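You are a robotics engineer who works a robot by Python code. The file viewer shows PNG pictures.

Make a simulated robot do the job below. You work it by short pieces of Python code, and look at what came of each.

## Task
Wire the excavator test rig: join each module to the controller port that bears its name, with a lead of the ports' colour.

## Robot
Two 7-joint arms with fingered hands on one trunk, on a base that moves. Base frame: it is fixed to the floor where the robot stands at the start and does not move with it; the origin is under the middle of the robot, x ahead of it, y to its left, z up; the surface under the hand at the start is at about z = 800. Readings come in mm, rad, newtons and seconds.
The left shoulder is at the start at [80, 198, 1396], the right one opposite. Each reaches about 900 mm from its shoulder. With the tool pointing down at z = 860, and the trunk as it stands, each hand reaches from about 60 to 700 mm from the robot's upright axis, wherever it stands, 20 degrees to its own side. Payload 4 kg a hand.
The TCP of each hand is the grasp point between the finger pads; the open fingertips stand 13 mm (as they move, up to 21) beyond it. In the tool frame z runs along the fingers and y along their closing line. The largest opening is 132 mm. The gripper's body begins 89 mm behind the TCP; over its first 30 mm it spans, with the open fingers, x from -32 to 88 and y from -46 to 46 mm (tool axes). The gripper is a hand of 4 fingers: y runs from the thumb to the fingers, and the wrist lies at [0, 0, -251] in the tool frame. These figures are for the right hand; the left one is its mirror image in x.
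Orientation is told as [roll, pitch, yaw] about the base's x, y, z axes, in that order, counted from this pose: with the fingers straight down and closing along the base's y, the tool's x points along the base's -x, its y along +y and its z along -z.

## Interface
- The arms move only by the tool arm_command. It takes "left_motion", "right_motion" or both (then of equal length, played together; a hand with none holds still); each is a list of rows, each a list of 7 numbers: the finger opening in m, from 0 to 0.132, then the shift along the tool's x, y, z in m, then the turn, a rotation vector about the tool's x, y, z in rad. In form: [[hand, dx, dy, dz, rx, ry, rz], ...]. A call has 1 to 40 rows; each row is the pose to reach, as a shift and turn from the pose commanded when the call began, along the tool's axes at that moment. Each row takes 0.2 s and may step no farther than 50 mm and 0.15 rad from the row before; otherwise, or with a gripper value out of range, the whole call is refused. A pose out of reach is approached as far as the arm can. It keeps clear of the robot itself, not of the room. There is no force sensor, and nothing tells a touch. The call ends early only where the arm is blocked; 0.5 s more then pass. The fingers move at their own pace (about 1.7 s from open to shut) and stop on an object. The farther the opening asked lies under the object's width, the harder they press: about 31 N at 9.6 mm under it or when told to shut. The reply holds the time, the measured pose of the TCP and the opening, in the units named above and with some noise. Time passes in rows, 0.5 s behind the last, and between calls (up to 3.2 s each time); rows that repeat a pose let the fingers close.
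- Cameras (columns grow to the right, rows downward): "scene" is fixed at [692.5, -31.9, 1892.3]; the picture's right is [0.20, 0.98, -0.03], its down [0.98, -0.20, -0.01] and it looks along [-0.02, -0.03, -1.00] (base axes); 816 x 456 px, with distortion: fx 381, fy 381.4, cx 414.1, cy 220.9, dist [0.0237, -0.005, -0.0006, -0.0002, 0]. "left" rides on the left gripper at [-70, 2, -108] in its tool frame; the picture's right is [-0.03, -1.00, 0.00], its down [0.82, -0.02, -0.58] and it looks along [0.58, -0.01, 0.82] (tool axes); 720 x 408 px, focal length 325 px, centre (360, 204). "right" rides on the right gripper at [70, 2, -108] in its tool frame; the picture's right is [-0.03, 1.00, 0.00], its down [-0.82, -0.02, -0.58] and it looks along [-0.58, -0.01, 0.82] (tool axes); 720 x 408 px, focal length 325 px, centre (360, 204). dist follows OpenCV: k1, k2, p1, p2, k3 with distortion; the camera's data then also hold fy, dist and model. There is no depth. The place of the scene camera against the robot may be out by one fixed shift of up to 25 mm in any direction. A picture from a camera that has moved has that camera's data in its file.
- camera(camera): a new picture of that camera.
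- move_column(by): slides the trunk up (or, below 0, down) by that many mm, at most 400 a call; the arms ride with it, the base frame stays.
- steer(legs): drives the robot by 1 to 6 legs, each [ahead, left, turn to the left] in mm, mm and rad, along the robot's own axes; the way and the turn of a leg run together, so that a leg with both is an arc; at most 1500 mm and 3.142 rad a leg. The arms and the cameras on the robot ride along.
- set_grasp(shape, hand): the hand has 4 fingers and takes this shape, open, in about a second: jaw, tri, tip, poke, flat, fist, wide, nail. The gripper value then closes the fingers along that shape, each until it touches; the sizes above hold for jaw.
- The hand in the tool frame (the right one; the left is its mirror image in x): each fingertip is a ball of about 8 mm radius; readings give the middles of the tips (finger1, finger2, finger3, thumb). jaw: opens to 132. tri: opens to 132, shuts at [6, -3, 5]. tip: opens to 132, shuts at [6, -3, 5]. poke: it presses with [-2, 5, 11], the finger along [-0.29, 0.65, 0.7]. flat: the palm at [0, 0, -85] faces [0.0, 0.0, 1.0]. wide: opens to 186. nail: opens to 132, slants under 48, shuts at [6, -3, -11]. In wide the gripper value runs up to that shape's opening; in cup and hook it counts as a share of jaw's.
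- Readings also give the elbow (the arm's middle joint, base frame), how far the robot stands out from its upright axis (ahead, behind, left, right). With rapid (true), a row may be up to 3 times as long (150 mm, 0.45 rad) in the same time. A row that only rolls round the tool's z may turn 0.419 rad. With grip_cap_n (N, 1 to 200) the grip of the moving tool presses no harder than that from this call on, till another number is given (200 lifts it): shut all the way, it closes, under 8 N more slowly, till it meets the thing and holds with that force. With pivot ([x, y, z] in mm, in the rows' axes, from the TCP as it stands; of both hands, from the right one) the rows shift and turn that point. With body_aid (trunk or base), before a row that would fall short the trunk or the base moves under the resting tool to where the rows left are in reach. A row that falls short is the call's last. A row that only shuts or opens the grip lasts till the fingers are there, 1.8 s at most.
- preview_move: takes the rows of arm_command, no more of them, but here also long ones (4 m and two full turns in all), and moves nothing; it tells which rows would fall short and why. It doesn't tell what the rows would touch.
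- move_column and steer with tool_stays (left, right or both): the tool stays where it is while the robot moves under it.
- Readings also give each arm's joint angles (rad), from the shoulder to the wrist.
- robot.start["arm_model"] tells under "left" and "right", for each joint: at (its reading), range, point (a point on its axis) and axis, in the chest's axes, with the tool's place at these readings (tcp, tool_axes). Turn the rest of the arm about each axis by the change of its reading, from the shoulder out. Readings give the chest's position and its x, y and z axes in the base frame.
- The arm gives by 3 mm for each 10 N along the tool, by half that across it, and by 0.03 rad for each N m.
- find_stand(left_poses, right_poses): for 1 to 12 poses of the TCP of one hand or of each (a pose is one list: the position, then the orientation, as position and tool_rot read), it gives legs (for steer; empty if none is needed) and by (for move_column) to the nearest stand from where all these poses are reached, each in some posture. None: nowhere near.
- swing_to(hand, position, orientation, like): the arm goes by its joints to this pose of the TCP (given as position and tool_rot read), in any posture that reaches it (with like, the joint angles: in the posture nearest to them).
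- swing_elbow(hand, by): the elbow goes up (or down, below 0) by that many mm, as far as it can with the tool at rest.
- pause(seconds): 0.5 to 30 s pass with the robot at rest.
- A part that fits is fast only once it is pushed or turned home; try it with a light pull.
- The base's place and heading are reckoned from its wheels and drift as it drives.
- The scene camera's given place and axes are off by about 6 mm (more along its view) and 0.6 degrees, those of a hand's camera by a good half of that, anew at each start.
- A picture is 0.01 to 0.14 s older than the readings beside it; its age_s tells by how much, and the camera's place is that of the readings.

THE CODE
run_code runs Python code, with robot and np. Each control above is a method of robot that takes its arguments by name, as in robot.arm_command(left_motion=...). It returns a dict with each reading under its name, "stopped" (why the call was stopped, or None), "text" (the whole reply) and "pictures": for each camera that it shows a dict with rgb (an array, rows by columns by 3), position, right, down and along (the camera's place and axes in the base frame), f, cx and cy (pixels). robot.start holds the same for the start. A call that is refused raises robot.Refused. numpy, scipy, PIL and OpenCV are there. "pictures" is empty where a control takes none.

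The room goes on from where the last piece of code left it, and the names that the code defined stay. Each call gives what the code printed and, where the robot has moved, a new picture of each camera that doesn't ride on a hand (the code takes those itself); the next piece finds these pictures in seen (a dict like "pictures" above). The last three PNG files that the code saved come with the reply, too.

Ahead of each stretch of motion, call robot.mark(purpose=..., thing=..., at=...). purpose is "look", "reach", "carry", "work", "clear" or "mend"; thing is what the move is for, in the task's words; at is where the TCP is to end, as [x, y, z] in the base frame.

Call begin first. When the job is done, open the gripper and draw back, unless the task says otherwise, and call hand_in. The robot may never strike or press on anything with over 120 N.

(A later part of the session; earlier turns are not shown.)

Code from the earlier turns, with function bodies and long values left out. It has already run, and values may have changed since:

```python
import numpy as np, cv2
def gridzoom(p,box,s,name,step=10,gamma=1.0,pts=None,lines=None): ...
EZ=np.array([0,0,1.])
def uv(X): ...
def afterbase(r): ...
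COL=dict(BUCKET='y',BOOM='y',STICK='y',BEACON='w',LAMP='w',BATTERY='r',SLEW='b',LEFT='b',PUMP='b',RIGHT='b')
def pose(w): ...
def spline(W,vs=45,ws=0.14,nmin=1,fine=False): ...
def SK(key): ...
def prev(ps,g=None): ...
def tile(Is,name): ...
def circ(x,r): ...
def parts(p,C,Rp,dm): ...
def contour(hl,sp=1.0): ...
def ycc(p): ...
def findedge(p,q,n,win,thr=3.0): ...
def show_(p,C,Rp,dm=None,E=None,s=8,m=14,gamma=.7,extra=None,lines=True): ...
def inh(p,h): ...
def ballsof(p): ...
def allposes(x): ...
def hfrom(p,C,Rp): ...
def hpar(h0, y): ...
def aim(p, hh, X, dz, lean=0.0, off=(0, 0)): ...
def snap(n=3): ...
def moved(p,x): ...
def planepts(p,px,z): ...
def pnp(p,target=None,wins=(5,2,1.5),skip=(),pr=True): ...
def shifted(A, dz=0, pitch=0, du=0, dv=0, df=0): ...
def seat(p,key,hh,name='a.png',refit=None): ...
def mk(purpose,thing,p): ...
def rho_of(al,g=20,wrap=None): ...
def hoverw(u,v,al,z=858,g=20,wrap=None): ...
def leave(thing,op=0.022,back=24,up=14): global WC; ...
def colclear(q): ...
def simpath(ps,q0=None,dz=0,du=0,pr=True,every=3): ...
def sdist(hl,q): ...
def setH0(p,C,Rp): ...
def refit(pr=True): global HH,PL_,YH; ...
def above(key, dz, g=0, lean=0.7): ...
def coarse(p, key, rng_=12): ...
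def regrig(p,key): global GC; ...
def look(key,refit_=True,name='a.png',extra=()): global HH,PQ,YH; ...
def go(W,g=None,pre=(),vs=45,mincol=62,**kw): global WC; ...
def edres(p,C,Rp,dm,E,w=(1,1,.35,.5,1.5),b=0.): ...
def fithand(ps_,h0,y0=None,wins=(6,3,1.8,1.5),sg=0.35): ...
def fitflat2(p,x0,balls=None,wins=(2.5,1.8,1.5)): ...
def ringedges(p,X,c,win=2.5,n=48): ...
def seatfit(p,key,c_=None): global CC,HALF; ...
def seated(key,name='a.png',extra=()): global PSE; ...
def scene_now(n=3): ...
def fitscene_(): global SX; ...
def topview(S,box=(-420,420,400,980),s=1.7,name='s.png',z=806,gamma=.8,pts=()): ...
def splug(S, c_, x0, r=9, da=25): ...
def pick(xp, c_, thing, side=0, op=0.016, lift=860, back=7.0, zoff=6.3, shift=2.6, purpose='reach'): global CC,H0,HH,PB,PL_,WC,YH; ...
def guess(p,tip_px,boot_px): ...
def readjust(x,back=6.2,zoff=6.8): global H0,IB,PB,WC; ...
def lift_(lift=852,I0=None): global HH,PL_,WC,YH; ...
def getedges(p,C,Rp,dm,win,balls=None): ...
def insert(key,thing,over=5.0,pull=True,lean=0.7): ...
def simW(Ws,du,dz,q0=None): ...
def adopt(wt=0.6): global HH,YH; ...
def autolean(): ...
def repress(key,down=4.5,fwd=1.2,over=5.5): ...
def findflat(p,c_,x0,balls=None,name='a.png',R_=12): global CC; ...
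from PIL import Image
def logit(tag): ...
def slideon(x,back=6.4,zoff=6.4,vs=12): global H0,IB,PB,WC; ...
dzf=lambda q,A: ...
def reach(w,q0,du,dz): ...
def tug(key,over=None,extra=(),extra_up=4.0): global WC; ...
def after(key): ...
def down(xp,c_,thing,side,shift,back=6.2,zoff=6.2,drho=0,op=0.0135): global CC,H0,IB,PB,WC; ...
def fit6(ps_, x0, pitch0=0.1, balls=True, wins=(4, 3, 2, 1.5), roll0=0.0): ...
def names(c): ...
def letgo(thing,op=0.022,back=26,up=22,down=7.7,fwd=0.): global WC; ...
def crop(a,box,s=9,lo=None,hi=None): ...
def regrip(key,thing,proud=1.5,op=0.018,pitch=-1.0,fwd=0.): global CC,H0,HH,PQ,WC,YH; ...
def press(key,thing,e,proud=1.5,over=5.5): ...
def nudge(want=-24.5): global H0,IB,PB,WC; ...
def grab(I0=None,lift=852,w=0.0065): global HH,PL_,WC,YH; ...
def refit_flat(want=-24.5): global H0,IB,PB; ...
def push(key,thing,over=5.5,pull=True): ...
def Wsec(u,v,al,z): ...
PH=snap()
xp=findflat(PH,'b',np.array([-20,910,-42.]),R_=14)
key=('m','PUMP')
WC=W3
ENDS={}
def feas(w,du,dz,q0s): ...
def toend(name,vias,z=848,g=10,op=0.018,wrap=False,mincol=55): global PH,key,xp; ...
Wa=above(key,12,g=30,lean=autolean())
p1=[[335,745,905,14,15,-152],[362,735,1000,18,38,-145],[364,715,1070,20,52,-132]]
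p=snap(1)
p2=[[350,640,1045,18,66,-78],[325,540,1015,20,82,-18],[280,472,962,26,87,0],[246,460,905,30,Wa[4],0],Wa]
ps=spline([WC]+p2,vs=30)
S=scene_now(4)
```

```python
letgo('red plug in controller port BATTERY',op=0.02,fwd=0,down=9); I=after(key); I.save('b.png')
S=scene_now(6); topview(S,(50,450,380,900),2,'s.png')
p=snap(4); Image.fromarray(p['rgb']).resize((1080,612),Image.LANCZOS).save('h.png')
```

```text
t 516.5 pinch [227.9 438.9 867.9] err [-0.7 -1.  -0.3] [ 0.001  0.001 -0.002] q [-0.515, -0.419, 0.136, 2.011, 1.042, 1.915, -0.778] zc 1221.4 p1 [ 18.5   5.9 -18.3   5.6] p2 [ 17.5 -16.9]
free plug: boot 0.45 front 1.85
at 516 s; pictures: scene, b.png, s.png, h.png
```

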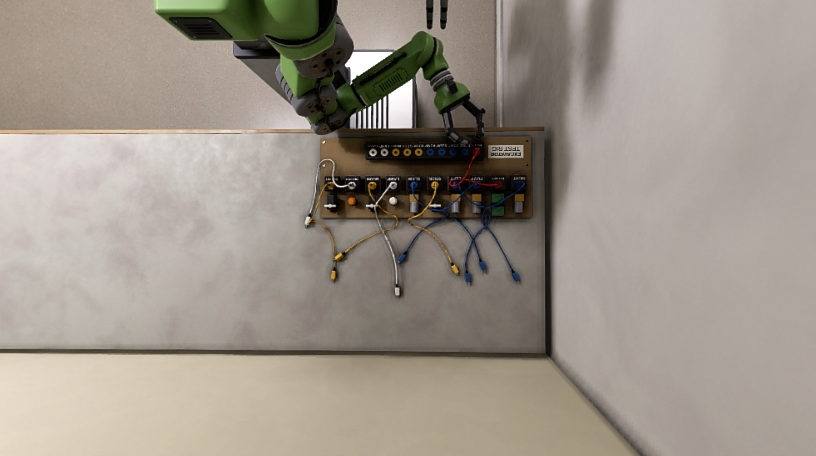

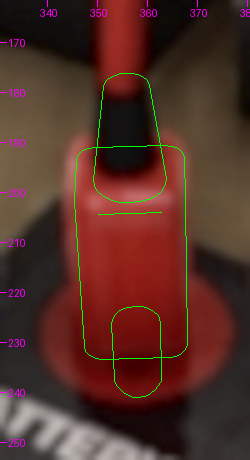

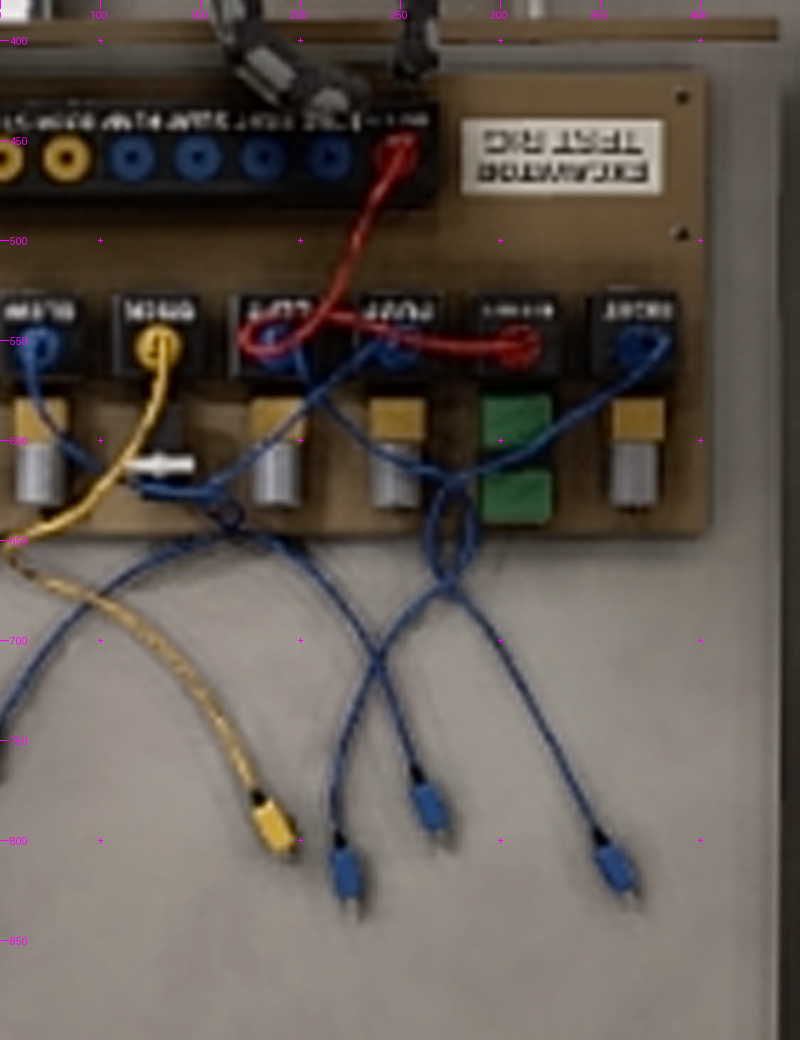

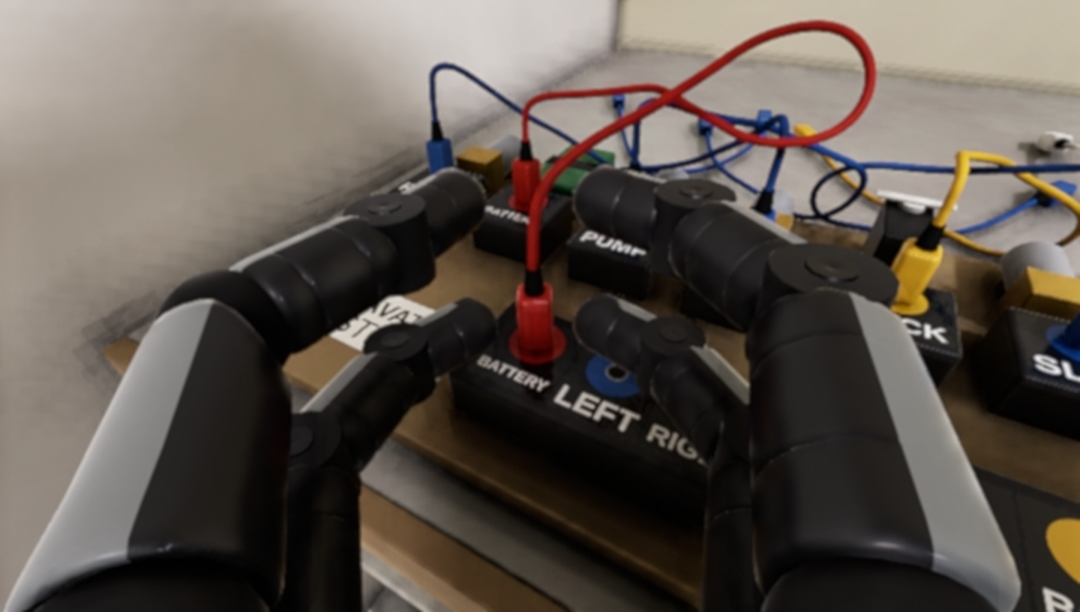

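```python
import inspect
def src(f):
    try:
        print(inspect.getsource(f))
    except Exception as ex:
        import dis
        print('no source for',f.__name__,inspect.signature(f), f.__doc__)
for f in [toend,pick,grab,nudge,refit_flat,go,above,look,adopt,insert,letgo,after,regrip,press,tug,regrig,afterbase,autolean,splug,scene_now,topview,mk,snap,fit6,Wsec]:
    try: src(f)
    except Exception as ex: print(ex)
print(WC, ENDS)
```

```text
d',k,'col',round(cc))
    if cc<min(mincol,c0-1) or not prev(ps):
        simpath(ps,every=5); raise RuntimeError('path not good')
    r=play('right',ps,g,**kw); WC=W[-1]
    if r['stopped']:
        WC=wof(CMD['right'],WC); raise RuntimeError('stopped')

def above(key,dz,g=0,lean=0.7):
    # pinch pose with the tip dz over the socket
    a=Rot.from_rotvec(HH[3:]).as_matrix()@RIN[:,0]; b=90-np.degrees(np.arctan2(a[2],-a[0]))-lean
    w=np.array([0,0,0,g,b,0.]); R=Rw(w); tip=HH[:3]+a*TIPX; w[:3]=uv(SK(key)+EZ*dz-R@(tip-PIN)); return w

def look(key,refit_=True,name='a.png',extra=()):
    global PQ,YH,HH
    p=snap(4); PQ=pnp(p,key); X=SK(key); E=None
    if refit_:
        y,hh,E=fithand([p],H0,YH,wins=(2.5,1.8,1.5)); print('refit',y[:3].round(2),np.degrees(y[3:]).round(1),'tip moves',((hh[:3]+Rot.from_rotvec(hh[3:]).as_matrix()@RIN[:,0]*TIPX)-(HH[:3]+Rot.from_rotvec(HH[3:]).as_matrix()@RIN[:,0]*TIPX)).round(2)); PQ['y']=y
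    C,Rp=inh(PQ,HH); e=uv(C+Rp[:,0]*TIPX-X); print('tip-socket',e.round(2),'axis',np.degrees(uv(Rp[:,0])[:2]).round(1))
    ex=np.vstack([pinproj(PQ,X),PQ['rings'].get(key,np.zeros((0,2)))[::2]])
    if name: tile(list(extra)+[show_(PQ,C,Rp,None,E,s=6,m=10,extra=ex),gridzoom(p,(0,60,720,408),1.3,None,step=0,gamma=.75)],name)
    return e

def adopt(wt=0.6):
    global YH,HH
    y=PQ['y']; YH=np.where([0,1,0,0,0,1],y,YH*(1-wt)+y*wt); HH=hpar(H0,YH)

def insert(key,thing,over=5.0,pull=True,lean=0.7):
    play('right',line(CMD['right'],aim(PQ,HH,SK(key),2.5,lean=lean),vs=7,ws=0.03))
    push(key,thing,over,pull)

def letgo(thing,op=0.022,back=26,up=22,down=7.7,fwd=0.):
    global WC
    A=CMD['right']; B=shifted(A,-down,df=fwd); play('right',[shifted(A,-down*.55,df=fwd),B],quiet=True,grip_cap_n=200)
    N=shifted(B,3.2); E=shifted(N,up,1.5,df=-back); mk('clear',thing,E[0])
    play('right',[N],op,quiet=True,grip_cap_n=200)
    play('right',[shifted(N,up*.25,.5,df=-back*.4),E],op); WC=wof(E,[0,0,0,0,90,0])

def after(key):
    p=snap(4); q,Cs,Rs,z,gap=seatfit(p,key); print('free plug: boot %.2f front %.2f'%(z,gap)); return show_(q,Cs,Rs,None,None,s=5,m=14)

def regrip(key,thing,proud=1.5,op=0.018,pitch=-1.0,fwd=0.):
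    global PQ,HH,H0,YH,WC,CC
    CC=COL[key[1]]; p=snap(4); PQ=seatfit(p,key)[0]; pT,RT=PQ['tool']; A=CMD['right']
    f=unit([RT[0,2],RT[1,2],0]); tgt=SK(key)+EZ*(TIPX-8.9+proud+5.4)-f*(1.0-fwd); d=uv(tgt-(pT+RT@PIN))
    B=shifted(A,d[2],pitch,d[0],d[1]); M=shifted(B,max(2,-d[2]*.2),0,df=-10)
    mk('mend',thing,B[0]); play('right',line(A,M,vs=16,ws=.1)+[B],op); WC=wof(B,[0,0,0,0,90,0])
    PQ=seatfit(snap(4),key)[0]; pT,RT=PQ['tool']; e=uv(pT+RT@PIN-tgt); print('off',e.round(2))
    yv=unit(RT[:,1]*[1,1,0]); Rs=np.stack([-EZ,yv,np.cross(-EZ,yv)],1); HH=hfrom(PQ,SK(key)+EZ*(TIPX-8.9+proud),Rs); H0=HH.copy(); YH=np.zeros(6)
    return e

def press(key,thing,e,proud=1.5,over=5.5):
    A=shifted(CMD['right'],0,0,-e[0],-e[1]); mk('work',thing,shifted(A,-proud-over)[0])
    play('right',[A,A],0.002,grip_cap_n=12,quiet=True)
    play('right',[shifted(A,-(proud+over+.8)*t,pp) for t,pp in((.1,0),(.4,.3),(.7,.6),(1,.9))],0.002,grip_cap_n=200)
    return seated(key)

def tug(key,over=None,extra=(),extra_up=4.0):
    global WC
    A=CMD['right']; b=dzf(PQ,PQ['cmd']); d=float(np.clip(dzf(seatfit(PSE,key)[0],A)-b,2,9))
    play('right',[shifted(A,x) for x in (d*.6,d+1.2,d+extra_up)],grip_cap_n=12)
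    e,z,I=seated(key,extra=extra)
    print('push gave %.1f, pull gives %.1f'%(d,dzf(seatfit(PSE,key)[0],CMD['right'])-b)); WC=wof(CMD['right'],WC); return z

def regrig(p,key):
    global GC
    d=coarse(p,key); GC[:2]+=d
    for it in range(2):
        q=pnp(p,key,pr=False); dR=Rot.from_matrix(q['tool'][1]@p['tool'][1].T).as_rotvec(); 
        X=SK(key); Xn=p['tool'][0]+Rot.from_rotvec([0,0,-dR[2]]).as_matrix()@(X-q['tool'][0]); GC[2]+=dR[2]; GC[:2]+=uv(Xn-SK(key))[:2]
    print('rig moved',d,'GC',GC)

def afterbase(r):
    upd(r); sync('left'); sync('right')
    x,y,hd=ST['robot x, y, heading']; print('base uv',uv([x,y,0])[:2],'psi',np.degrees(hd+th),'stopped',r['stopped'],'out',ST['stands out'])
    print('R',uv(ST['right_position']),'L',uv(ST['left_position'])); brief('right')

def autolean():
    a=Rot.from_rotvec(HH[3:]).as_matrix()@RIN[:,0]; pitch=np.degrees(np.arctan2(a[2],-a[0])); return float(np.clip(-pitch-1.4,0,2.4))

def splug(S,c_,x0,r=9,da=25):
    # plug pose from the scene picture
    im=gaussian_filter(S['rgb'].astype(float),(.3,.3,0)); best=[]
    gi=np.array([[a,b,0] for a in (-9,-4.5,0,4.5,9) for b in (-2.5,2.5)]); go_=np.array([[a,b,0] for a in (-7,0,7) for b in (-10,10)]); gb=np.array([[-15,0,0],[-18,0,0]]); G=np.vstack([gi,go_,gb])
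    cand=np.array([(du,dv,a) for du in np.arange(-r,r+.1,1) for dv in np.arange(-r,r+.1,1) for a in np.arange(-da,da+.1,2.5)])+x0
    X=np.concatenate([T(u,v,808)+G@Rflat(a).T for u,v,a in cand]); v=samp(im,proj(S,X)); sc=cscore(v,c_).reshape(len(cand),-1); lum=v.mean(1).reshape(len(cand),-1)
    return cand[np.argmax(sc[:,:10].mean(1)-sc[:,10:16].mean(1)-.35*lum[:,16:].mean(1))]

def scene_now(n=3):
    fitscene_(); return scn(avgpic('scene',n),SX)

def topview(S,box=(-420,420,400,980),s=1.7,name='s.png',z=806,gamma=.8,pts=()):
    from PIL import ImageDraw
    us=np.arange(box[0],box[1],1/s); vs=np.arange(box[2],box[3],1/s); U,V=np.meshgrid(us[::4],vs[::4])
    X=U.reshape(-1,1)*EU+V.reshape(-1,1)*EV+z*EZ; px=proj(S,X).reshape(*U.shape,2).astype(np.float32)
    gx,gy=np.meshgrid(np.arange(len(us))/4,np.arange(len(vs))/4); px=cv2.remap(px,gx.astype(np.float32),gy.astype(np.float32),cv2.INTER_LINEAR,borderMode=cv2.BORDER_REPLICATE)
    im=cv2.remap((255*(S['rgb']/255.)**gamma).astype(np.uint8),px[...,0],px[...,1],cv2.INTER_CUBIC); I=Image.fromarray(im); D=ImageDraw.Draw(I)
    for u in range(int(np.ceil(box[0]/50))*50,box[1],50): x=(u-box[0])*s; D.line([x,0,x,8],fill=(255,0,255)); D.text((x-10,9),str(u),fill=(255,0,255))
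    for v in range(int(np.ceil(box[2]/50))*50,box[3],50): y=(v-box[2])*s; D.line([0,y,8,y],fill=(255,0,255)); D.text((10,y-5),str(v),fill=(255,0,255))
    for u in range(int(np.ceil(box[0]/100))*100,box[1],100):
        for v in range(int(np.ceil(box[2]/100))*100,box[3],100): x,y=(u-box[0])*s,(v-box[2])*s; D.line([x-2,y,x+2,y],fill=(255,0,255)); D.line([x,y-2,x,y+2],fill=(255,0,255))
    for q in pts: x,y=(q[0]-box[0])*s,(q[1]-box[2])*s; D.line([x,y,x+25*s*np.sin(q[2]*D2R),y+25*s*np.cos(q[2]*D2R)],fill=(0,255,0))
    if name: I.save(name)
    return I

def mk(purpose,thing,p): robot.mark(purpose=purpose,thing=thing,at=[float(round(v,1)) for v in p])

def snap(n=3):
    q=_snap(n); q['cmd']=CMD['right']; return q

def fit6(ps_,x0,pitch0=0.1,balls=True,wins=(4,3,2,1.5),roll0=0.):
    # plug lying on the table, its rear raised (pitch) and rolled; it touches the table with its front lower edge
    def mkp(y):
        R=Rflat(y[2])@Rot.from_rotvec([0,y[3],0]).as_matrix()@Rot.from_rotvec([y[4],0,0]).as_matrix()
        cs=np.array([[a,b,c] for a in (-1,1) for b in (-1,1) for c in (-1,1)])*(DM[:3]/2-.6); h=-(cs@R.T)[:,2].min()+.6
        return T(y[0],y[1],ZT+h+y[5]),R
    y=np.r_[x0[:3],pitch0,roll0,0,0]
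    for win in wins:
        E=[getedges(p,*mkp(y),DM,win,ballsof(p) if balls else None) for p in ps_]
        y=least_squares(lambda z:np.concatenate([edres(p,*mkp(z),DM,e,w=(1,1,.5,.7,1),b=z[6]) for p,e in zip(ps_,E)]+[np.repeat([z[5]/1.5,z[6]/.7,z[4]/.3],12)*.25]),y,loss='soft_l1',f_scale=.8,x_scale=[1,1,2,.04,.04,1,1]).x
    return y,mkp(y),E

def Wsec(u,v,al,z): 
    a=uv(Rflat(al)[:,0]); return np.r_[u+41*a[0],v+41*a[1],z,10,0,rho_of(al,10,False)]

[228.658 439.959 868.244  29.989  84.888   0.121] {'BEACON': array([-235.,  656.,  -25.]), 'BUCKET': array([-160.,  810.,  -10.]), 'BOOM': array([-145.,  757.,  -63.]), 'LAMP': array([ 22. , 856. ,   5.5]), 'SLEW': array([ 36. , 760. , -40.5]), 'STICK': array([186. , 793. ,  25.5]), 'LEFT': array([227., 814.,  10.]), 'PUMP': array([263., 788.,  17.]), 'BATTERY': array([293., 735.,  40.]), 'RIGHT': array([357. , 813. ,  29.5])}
at 516 s; pictures: none, as the robot has not moved
```

```python
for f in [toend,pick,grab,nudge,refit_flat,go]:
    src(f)
S=scene_now(4); topview(S,(-280,440,400,960),1.9,'s.png')
```

```text
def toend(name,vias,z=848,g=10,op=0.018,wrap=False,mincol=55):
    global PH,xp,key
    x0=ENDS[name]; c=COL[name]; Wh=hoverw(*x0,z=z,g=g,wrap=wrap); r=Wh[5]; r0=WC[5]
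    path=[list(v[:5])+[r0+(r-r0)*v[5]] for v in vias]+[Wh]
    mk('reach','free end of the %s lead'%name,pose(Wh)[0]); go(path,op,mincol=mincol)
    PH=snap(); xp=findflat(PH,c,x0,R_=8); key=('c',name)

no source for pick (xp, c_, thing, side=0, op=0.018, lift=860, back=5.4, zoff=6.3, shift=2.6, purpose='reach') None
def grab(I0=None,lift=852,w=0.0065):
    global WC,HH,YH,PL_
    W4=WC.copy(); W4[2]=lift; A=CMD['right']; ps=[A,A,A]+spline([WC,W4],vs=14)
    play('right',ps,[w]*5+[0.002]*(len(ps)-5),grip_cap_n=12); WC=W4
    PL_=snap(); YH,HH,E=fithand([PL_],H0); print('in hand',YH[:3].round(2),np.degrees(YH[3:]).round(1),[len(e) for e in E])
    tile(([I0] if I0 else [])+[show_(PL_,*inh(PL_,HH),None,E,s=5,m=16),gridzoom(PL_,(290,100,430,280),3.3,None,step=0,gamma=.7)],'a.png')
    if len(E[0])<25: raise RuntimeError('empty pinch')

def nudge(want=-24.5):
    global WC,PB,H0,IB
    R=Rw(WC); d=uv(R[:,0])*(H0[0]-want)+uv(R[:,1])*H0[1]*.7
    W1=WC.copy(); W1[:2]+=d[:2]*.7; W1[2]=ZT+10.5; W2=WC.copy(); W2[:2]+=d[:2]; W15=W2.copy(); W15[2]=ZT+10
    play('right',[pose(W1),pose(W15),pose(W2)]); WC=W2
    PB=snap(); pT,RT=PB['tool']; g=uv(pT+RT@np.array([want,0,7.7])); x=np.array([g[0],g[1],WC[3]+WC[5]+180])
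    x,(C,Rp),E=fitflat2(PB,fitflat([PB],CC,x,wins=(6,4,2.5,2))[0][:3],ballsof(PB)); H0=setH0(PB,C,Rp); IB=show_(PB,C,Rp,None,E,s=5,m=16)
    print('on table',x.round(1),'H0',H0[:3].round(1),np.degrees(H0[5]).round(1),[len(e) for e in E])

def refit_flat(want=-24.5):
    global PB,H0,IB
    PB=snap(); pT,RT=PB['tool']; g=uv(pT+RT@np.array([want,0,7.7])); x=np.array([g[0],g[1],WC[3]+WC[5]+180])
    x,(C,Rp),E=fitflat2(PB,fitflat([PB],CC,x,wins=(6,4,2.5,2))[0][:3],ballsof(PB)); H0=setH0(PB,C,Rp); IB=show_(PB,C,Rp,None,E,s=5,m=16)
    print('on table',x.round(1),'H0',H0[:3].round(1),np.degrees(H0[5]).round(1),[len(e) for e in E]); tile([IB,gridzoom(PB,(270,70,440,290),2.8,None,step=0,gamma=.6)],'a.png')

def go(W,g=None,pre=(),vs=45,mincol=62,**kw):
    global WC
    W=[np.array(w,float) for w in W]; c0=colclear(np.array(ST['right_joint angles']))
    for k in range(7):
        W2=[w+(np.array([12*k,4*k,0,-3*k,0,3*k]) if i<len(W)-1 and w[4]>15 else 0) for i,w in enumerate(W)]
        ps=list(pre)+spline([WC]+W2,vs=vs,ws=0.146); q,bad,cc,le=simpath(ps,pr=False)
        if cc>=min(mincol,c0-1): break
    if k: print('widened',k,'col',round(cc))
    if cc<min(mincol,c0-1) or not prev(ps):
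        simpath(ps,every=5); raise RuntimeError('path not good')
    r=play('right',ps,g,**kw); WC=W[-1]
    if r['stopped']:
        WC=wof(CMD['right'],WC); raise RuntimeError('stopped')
at 516 s; pictures: s.png
```

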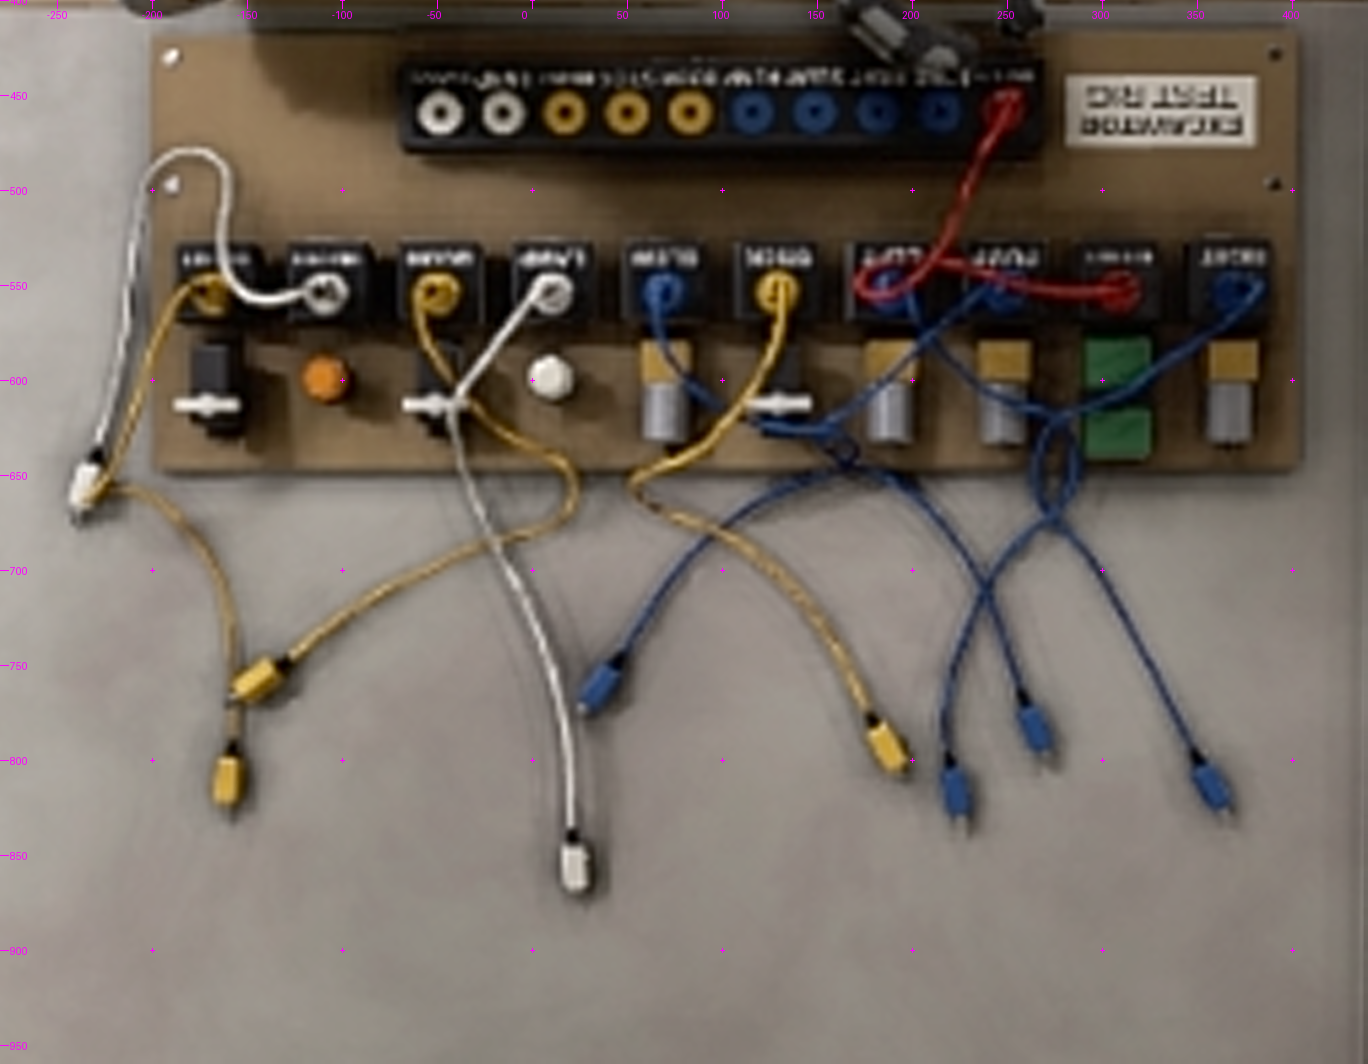

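```python
for n_ in ['LEFT','PUMP','RIGHT','SLEW','STICK']:
    ENDS[n_]=splug(S,COL[n_],np.array(ENDS[n_],float),8,15); print(n_,ENDS[n_])
print(hoverw(*ENDS['LEFT'],z=848,g=10,wrap=False))
toend('LEFT',[[224,440,930,22,84,0],[232,500,1000,10,76,.08],[236,610,1005,4,52,.35],[230,725,930,8,20,.75]])
print(xp); gridzoom(PH,(0,0,720,408),1.8,'a.png',step=0,gamma=.75)
```

```text
LEFT [222. 816.  10.]
PUMP [264. 782.  22.]
RIGHT [357.  813.   29.5]
SLEW [ 36. 760. -38.]
STICK [187. 793.  28.]
[ 220.784  809.106  848.      10.       0.    -180.   ]
t 523.0 pinch [220.5 807.9 850.2] err [-0.3 -1.2  2.2] [-0.001 -0.002 -0.002] q [0.972, 0.763, 0.038, 1.197, 2.032, 2.656, 0.88] zc 1227.0 p1 [ 17.    6.2 -17.1   4.2] p2 [ 17.5 -17.6]
plug [223.7 816.1  11.7] edges [103, 30, 23, 12, 6] res 0.30 OK
[223.71  816.113  11.658]
at 523 s; pictures: scene, a.png
```

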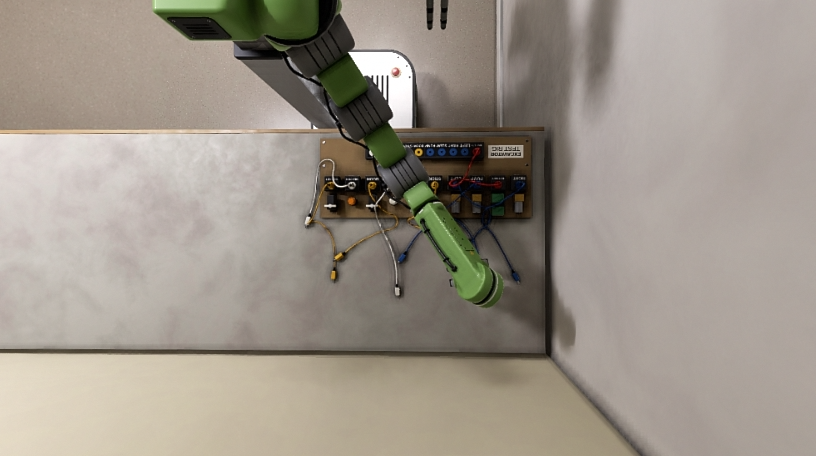

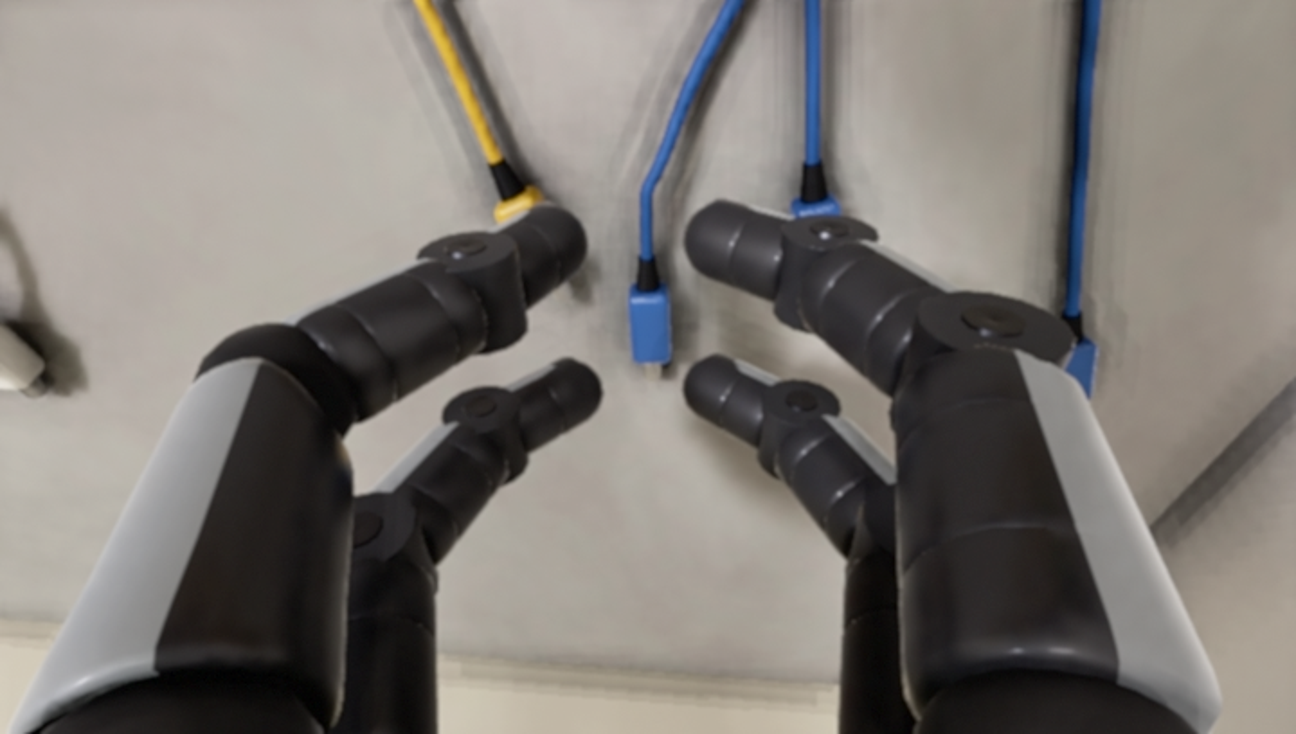

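```python
pick(xp,COL['LEFT'],'free end of the LEFT lead',side=-1,back=5.0,zoff=6.2,shift=2.2,lift=845)
```

```text
t 524.6 pinch [225.5 811.6 808.5] err [0.8 0.7 3.5] [ 0.    -0.002  0.01 ] q [0.967, 0.798, -0.059, 1.14, 2.238, 2.391, 1.073] zc 1225.9 p1 [ 13.9   4.6 -15.1   5.5] p2 [ 13.5 -14.8]
on table [225.4 815.4   7. ] H0 [-22.2  -0.8   7.7] 4.1 zfit 7.1
t 526.6 pinch [225.8 813.2 846.1] err [1.1 2.4 1.1] [0.   0.   0.01] q [0.969, 0.794, 0.014, 1.161, 2.093, 2.583, 0.925] zc 1226.8 p1 [ 11.4   3.5 -11.8   5.1] p2 [ 6.7 -6.7]
in hand [-1.27 -0.09 -0.49] [ 0.3  1.9 -2.6] [62, 28, 5, 7, 1]
at 527 s; pictures: scene, a.png
```

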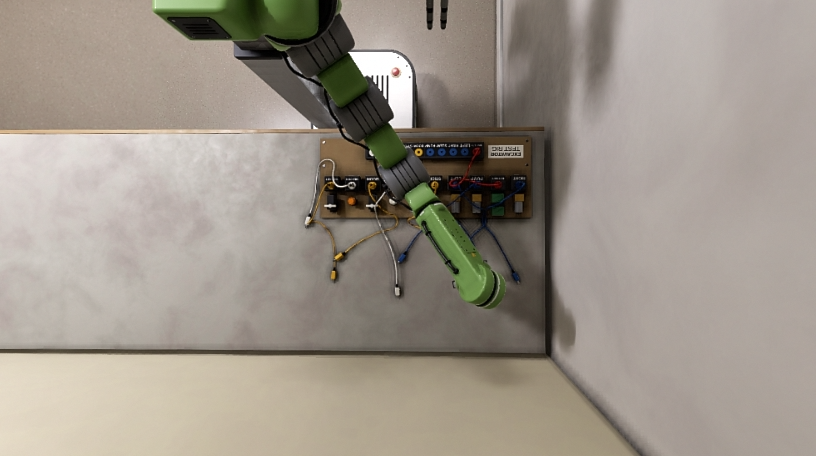

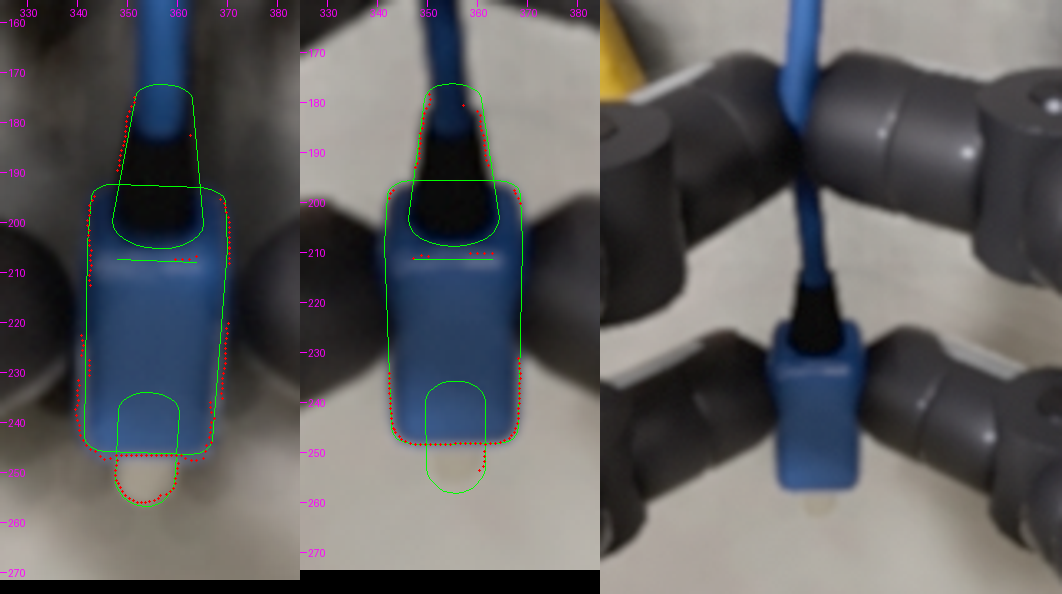

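```python
print(WC)
thing='LEFT lead to the controller port LEFT'
mk('carry',thing,SK(key)+EZ*30)
go([[185,790,885,8,10,-170],[115,745,965,6,30,-155],[78,700,1055,6,48,-135]],vs=28,mincol=55)
S=scene_now(3); I1=topview(S,(-80,440,400,900),1.6,None); p=snap(3)
tile([I1,gridzoom(p,(0,0,720,408),1.3,None,step=0,gamma=.75)],'a.png')
```

```text
[ 224.865  810.829  845.      10.       0.    -178.342]
t 529.5 pinch [  79.4  699.5 1055.8] err [ 1.4 -0.5  0.8] [-0.     0.001  0.002] q [0.881, -0.281, 0.883, 2.168, 1.602, 2.615, -0.068] zc 1227.1 p1 [ 11.4   3.5 -11.8   5.1] p2 [ 6.7 -5.6]
at 530 s; pictures: scene, a.png
```

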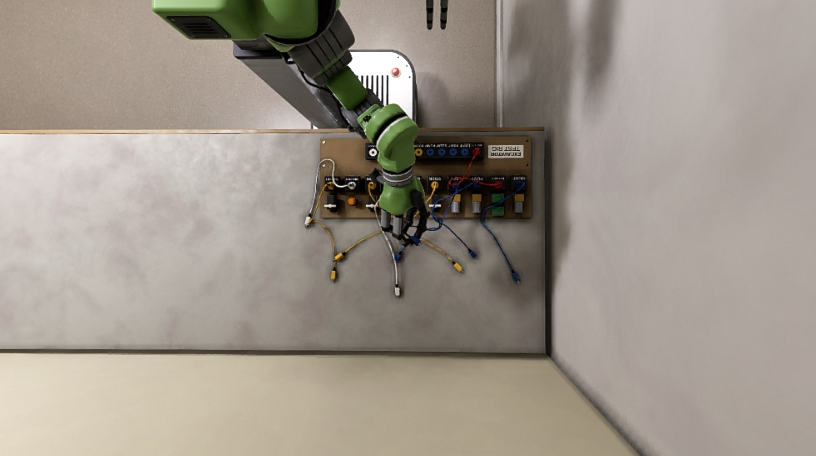

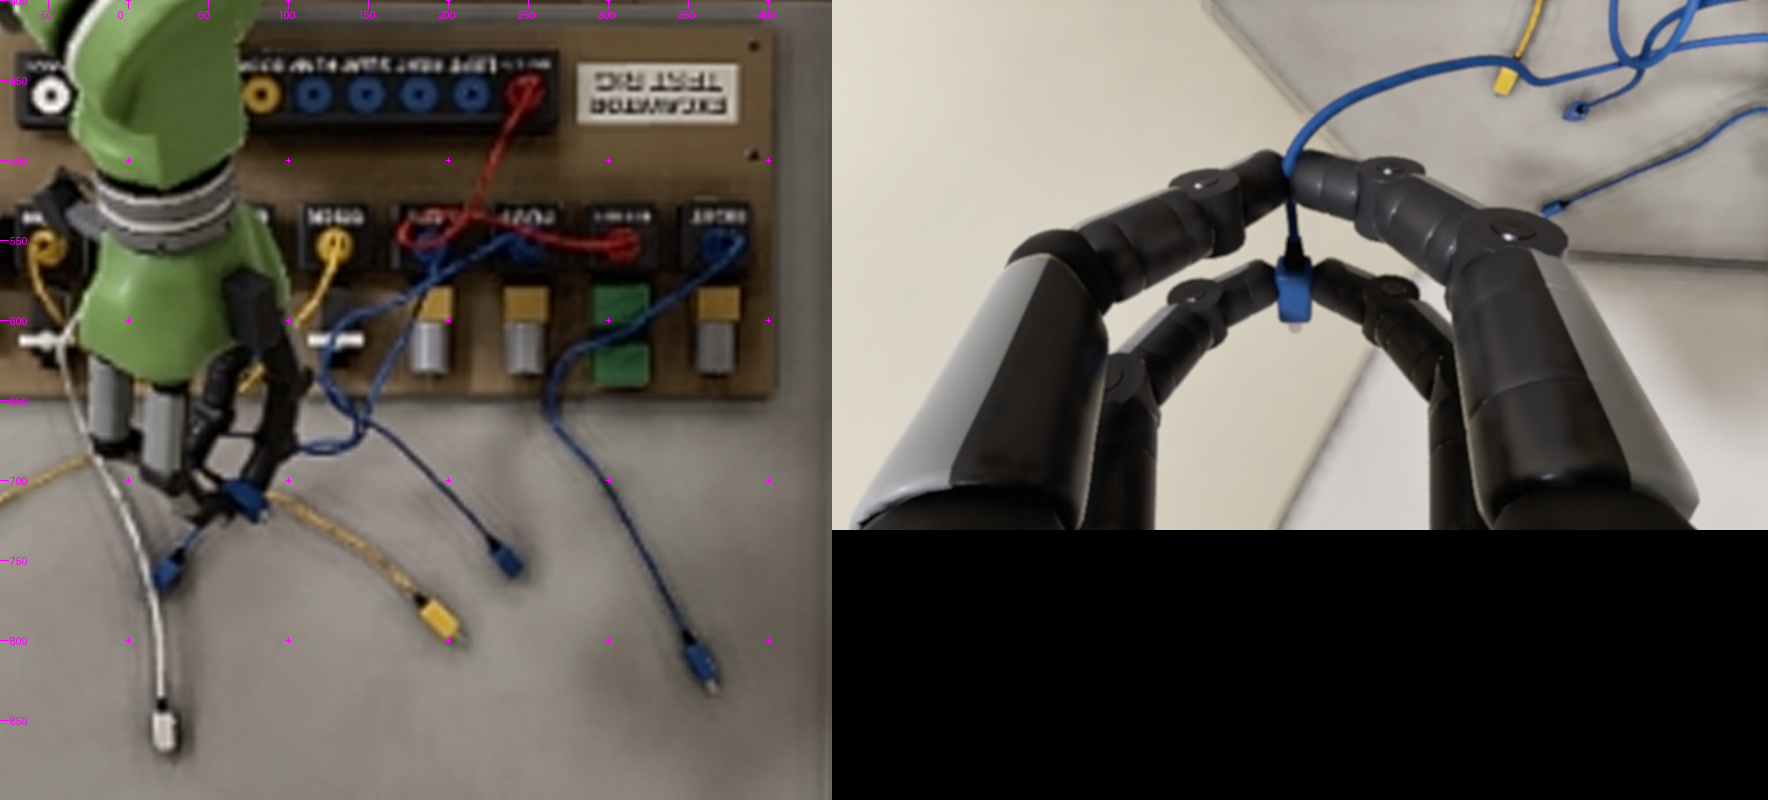

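```python
S=scene_now(8); I1=topview(S,(60,300,520,790),3.2,None,gamma=.65); p=snap(6)
tile([I1,gridzoom(p,(500,0,720,130),4.5,None,step=0,gamma=.75)],'a.png'); print(p['position'],uv(p['position']))
```

```text
[ 574.468 -106.039 1083.593] [  11.296  584.064 1083.593]
at 530 s; pictures: a.png
```

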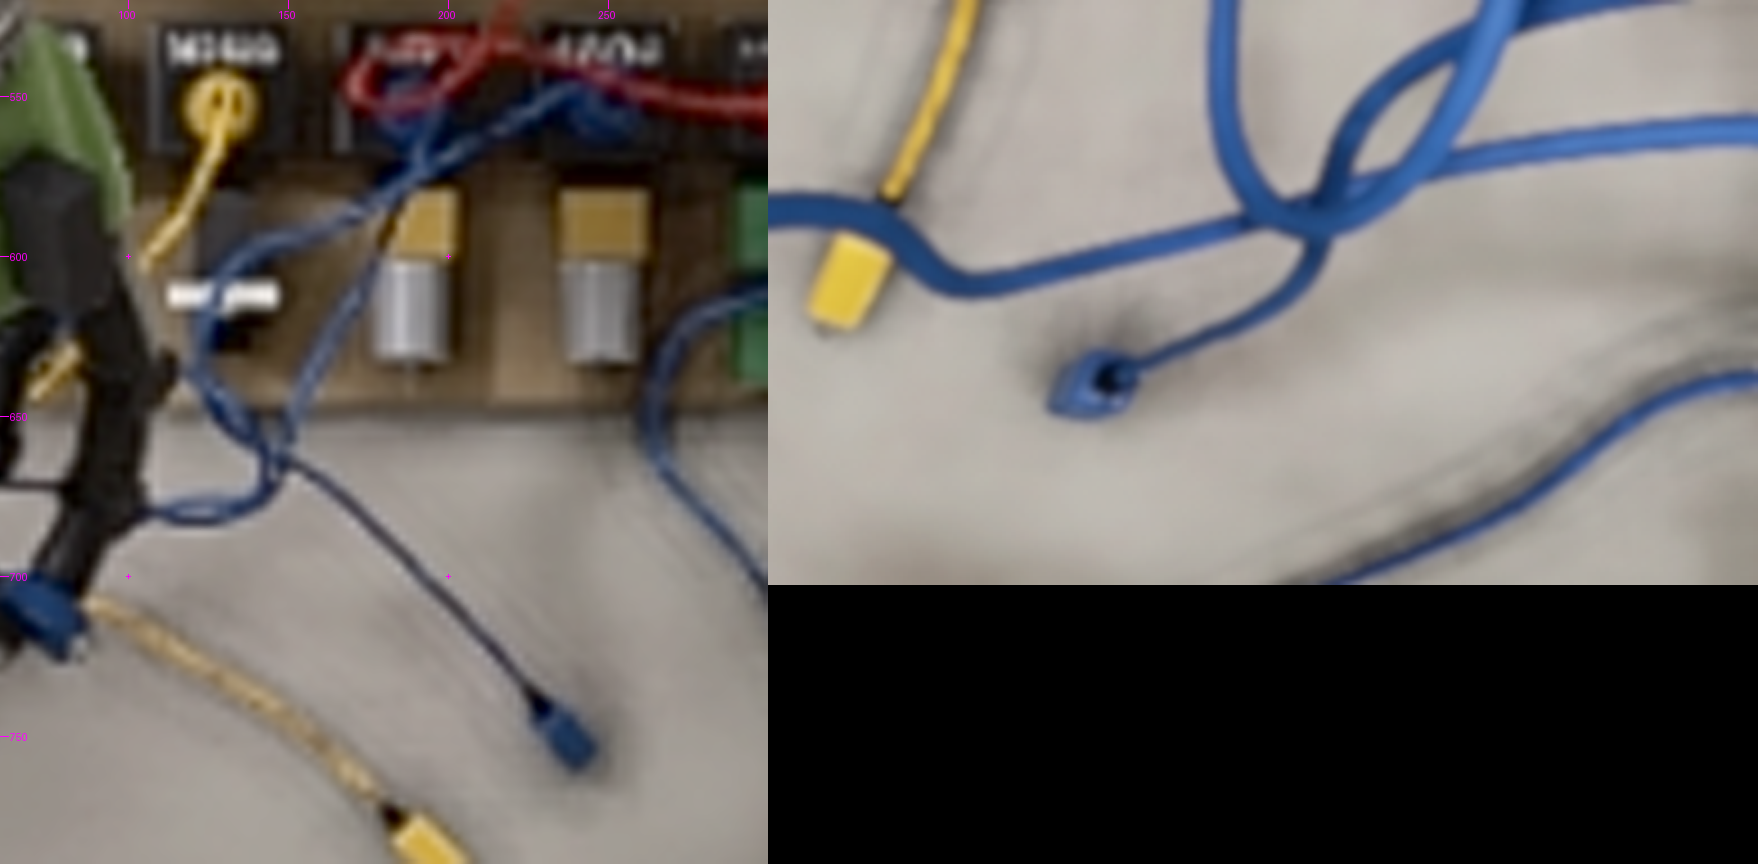

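```python
from PIL import ImageDraw
def rayof(p,x,y):
    d=np.array(p['along'])+np.array(p['right'])*(x-p['cx'])/p['f']+np.array(p['down'])*(y-p['cy'])/p['f']; return np.array(p['position']),d/np.linalg.norm(d)
SCP=np.array(S['position']); print(uv(SCP))
def epi(I,box,s,p,pix,zs=range(800,1081,20)):
    D=ImageDraw.Draw(I)
    for k,(x,y) in enumerate(pix):
        o,d=rayof(p,x,y); col=[(255,0,0),(0,255,0),(255,255,0),(0,255,255),(255,0,255),(255,128,0),(255,255,255)][k%7]
        for z in zs:
            t=(z-o[2])/d[2]
            if t<0: continue
            X=o+d*t; Y=SCP+(X-SCP)*(806-SCP[2])/(X[2]-SCP[2]); q=uv(Y); a,b=(q[0]-box[0])*s,(q[1]-box[2])*s
            D.ellipse([a-2,b-2,a+2,b+2],fill=col); D.text((a+3,b-5),str(z),fill=col)
    return I
pix=[(500+(a-768)/4.5,b/4.5) for a,b in [(1220,5),(1320,225),(1505,5),(1450,50),(1670,3),(1750,130),(970,285)]]
box=(60,300,520,790); I=topview(S,box,4,None,gamma=.65); epi(I,box,4,p,pix).save('a.png')
```

```text
[  94.109  681.347 1894.184]
at 530 s; pictures: a.png
```

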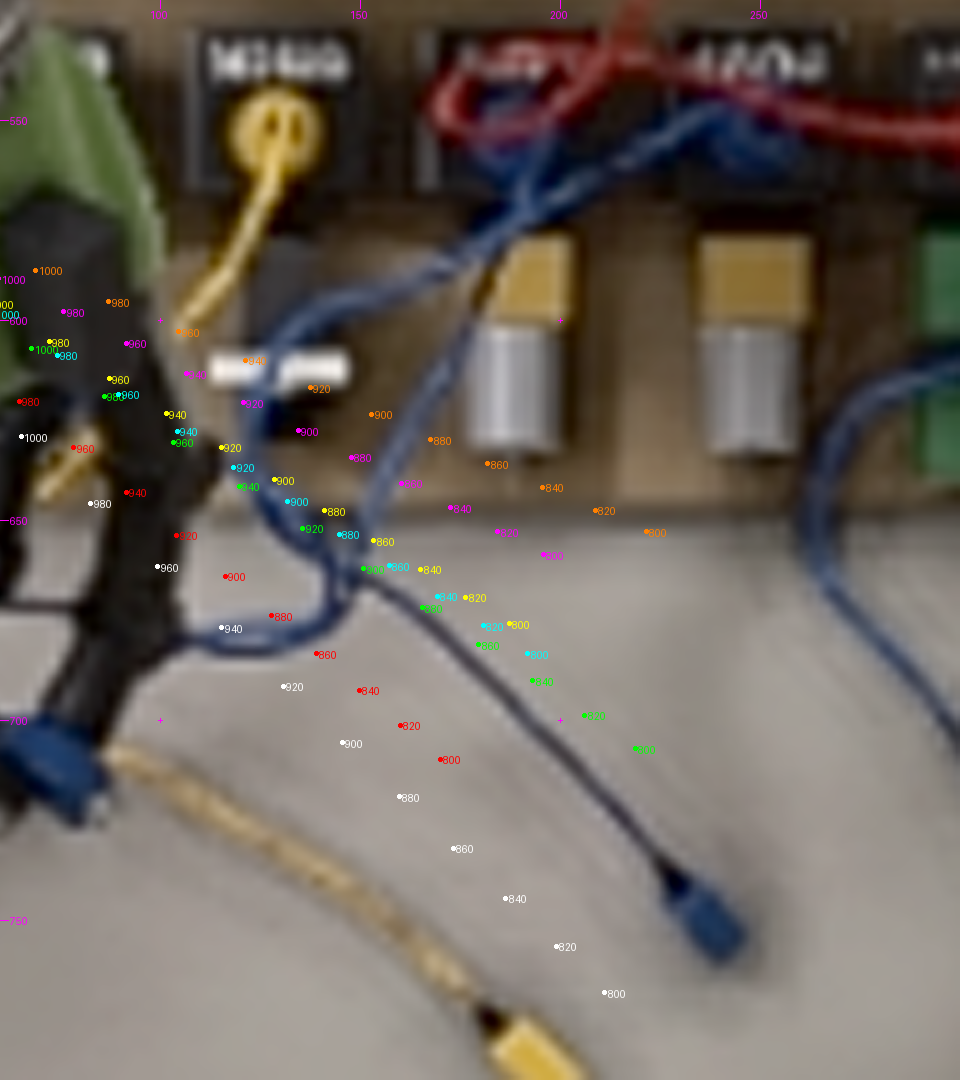

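```python
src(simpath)
Wa=above(key,12,g=30,lean=autolean()); print(Wa)
cands={
'A':[[45,660,1080,0,45,-130],[70,610,1085,0,50,-115],[140,560,1070,10,65,-75],[200,490,1010,22,82,-15],[213,462,930,30,Wa[4],0],Wa],
'B':[[40,670,1085,-10,45,-125],[80,615,1100,-10,52,-100],[160,570,1090,5,68,-60],[215,490,1010,22,82,-12],[214,462,930,30,Wa[4],0],Wa],
'C':[[40,670,1085,10,45,-140],[80,615,1100,20,48,-125],[160,570,1090,24,66,-70],[215,490,1010,28,82,-12],[214,462,930,30,Wa[4],0],Wa]}
for k,W in cands.items():
    ps=spline([WC]+[np.array(w,float) for w in W],vs=30,ws=.146); q,bad,cc,le=simpath(ps,pr=False); print(k,len(ps),np.round(q,2),bad,round(cc),le,prev(ps))
```

```text
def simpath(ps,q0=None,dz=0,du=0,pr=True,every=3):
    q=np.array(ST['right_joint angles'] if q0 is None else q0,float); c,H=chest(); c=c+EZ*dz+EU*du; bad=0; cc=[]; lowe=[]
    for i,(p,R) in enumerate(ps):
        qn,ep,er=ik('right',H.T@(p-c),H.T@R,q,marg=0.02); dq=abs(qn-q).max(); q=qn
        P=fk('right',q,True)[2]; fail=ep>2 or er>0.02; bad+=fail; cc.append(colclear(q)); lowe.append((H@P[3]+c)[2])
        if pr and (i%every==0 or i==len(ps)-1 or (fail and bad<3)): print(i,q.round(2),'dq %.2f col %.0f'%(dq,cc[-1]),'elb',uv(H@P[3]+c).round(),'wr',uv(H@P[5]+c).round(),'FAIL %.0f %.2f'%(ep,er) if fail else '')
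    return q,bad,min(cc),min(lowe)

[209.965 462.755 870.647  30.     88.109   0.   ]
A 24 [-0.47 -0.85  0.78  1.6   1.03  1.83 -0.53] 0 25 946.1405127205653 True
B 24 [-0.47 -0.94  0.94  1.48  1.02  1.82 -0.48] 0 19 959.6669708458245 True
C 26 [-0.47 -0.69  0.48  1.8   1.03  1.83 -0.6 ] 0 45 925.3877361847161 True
at 530 s; pictures: scene
```

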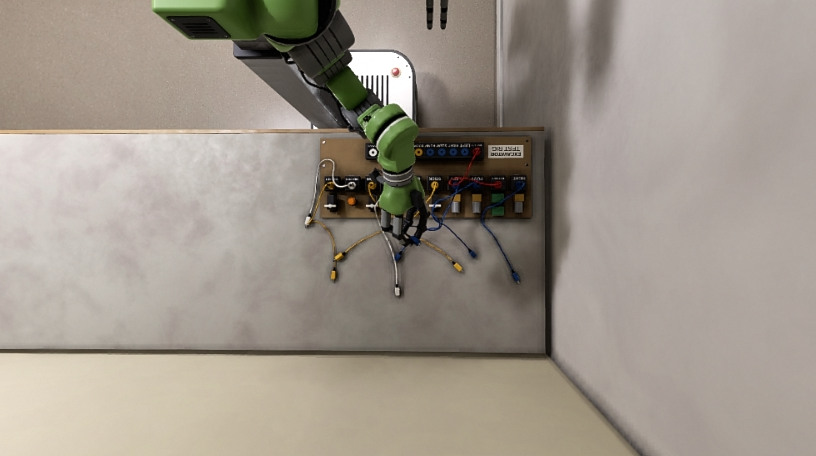

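```python
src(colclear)
W=cands['C']; ps=spline([WC]+[np.array(w,float) for w in W],vs=30,ws=.146); simpath(ps,every=2);
```

```text
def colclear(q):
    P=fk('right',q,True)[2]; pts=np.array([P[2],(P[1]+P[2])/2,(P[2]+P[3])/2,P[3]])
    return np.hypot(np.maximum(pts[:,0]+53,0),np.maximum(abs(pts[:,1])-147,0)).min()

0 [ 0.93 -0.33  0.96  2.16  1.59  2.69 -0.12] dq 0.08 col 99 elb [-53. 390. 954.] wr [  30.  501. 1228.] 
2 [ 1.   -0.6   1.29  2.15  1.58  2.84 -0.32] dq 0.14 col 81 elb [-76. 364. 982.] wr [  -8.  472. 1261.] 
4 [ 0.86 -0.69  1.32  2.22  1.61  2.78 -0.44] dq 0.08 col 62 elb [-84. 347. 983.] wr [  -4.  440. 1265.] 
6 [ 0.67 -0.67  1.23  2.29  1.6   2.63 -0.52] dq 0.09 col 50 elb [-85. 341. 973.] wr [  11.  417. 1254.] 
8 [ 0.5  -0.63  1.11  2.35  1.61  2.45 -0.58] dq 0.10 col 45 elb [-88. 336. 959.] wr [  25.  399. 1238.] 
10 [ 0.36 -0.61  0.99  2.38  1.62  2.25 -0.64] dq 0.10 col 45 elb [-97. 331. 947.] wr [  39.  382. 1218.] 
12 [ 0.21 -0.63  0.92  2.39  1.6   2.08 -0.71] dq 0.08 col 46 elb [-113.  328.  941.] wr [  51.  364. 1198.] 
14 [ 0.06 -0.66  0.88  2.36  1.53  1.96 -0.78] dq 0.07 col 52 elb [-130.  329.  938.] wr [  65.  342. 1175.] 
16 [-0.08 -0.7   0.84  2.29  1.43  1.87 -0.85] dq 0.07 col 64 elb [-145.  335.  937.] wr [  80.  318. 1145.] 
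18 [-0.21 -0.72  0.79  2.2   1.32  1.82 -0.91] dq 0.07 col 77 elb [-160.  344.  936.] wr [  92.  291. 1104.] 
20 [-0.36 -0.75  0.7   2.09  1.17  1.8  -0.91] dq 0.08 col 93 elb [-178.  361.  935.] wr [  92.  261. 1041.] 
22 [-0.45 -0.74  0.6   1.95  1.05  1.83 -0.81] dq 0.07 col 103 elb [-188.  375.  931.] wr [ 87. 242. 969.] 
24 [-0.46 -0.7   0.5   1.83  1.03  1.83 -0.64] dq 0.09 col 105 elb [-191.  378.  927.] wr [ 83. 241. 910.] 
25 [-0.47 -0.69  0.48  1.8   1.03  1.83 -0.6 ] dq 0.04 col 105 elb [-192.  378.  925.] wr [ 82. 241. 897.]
at 530 s; pictures: none, as the robot has not moved
```

```python
W=[[40,668,1082,6,38,-138],[72,615,1112,10,33,-135]]
rest=[[170,580,1105,18,50,-100],[240,515,1035,26,77,-28],[224,468,942,30,87,0],Wa]
ps=spline([WC]+[np.array(w,float) for w in W+rest],vs=30,ws=.146); q,bad,cc,le=simpath(ps,pr=False); print(bad,cc)
if cc>55 and not bad:
    go(W,vs=24,mincol=55)
    S=scene_now(4); I1=topview(S,(-80,440,400,900),1.6,None); p=snap(3)
    tile([I1,gridzoom(p,(0,0,720,408),1.3,None,step=0,gamma=.75)],'a.png')
```

```text
6 27.782961714283715
at 530 s; pictures: none, as the robot has not moved
```

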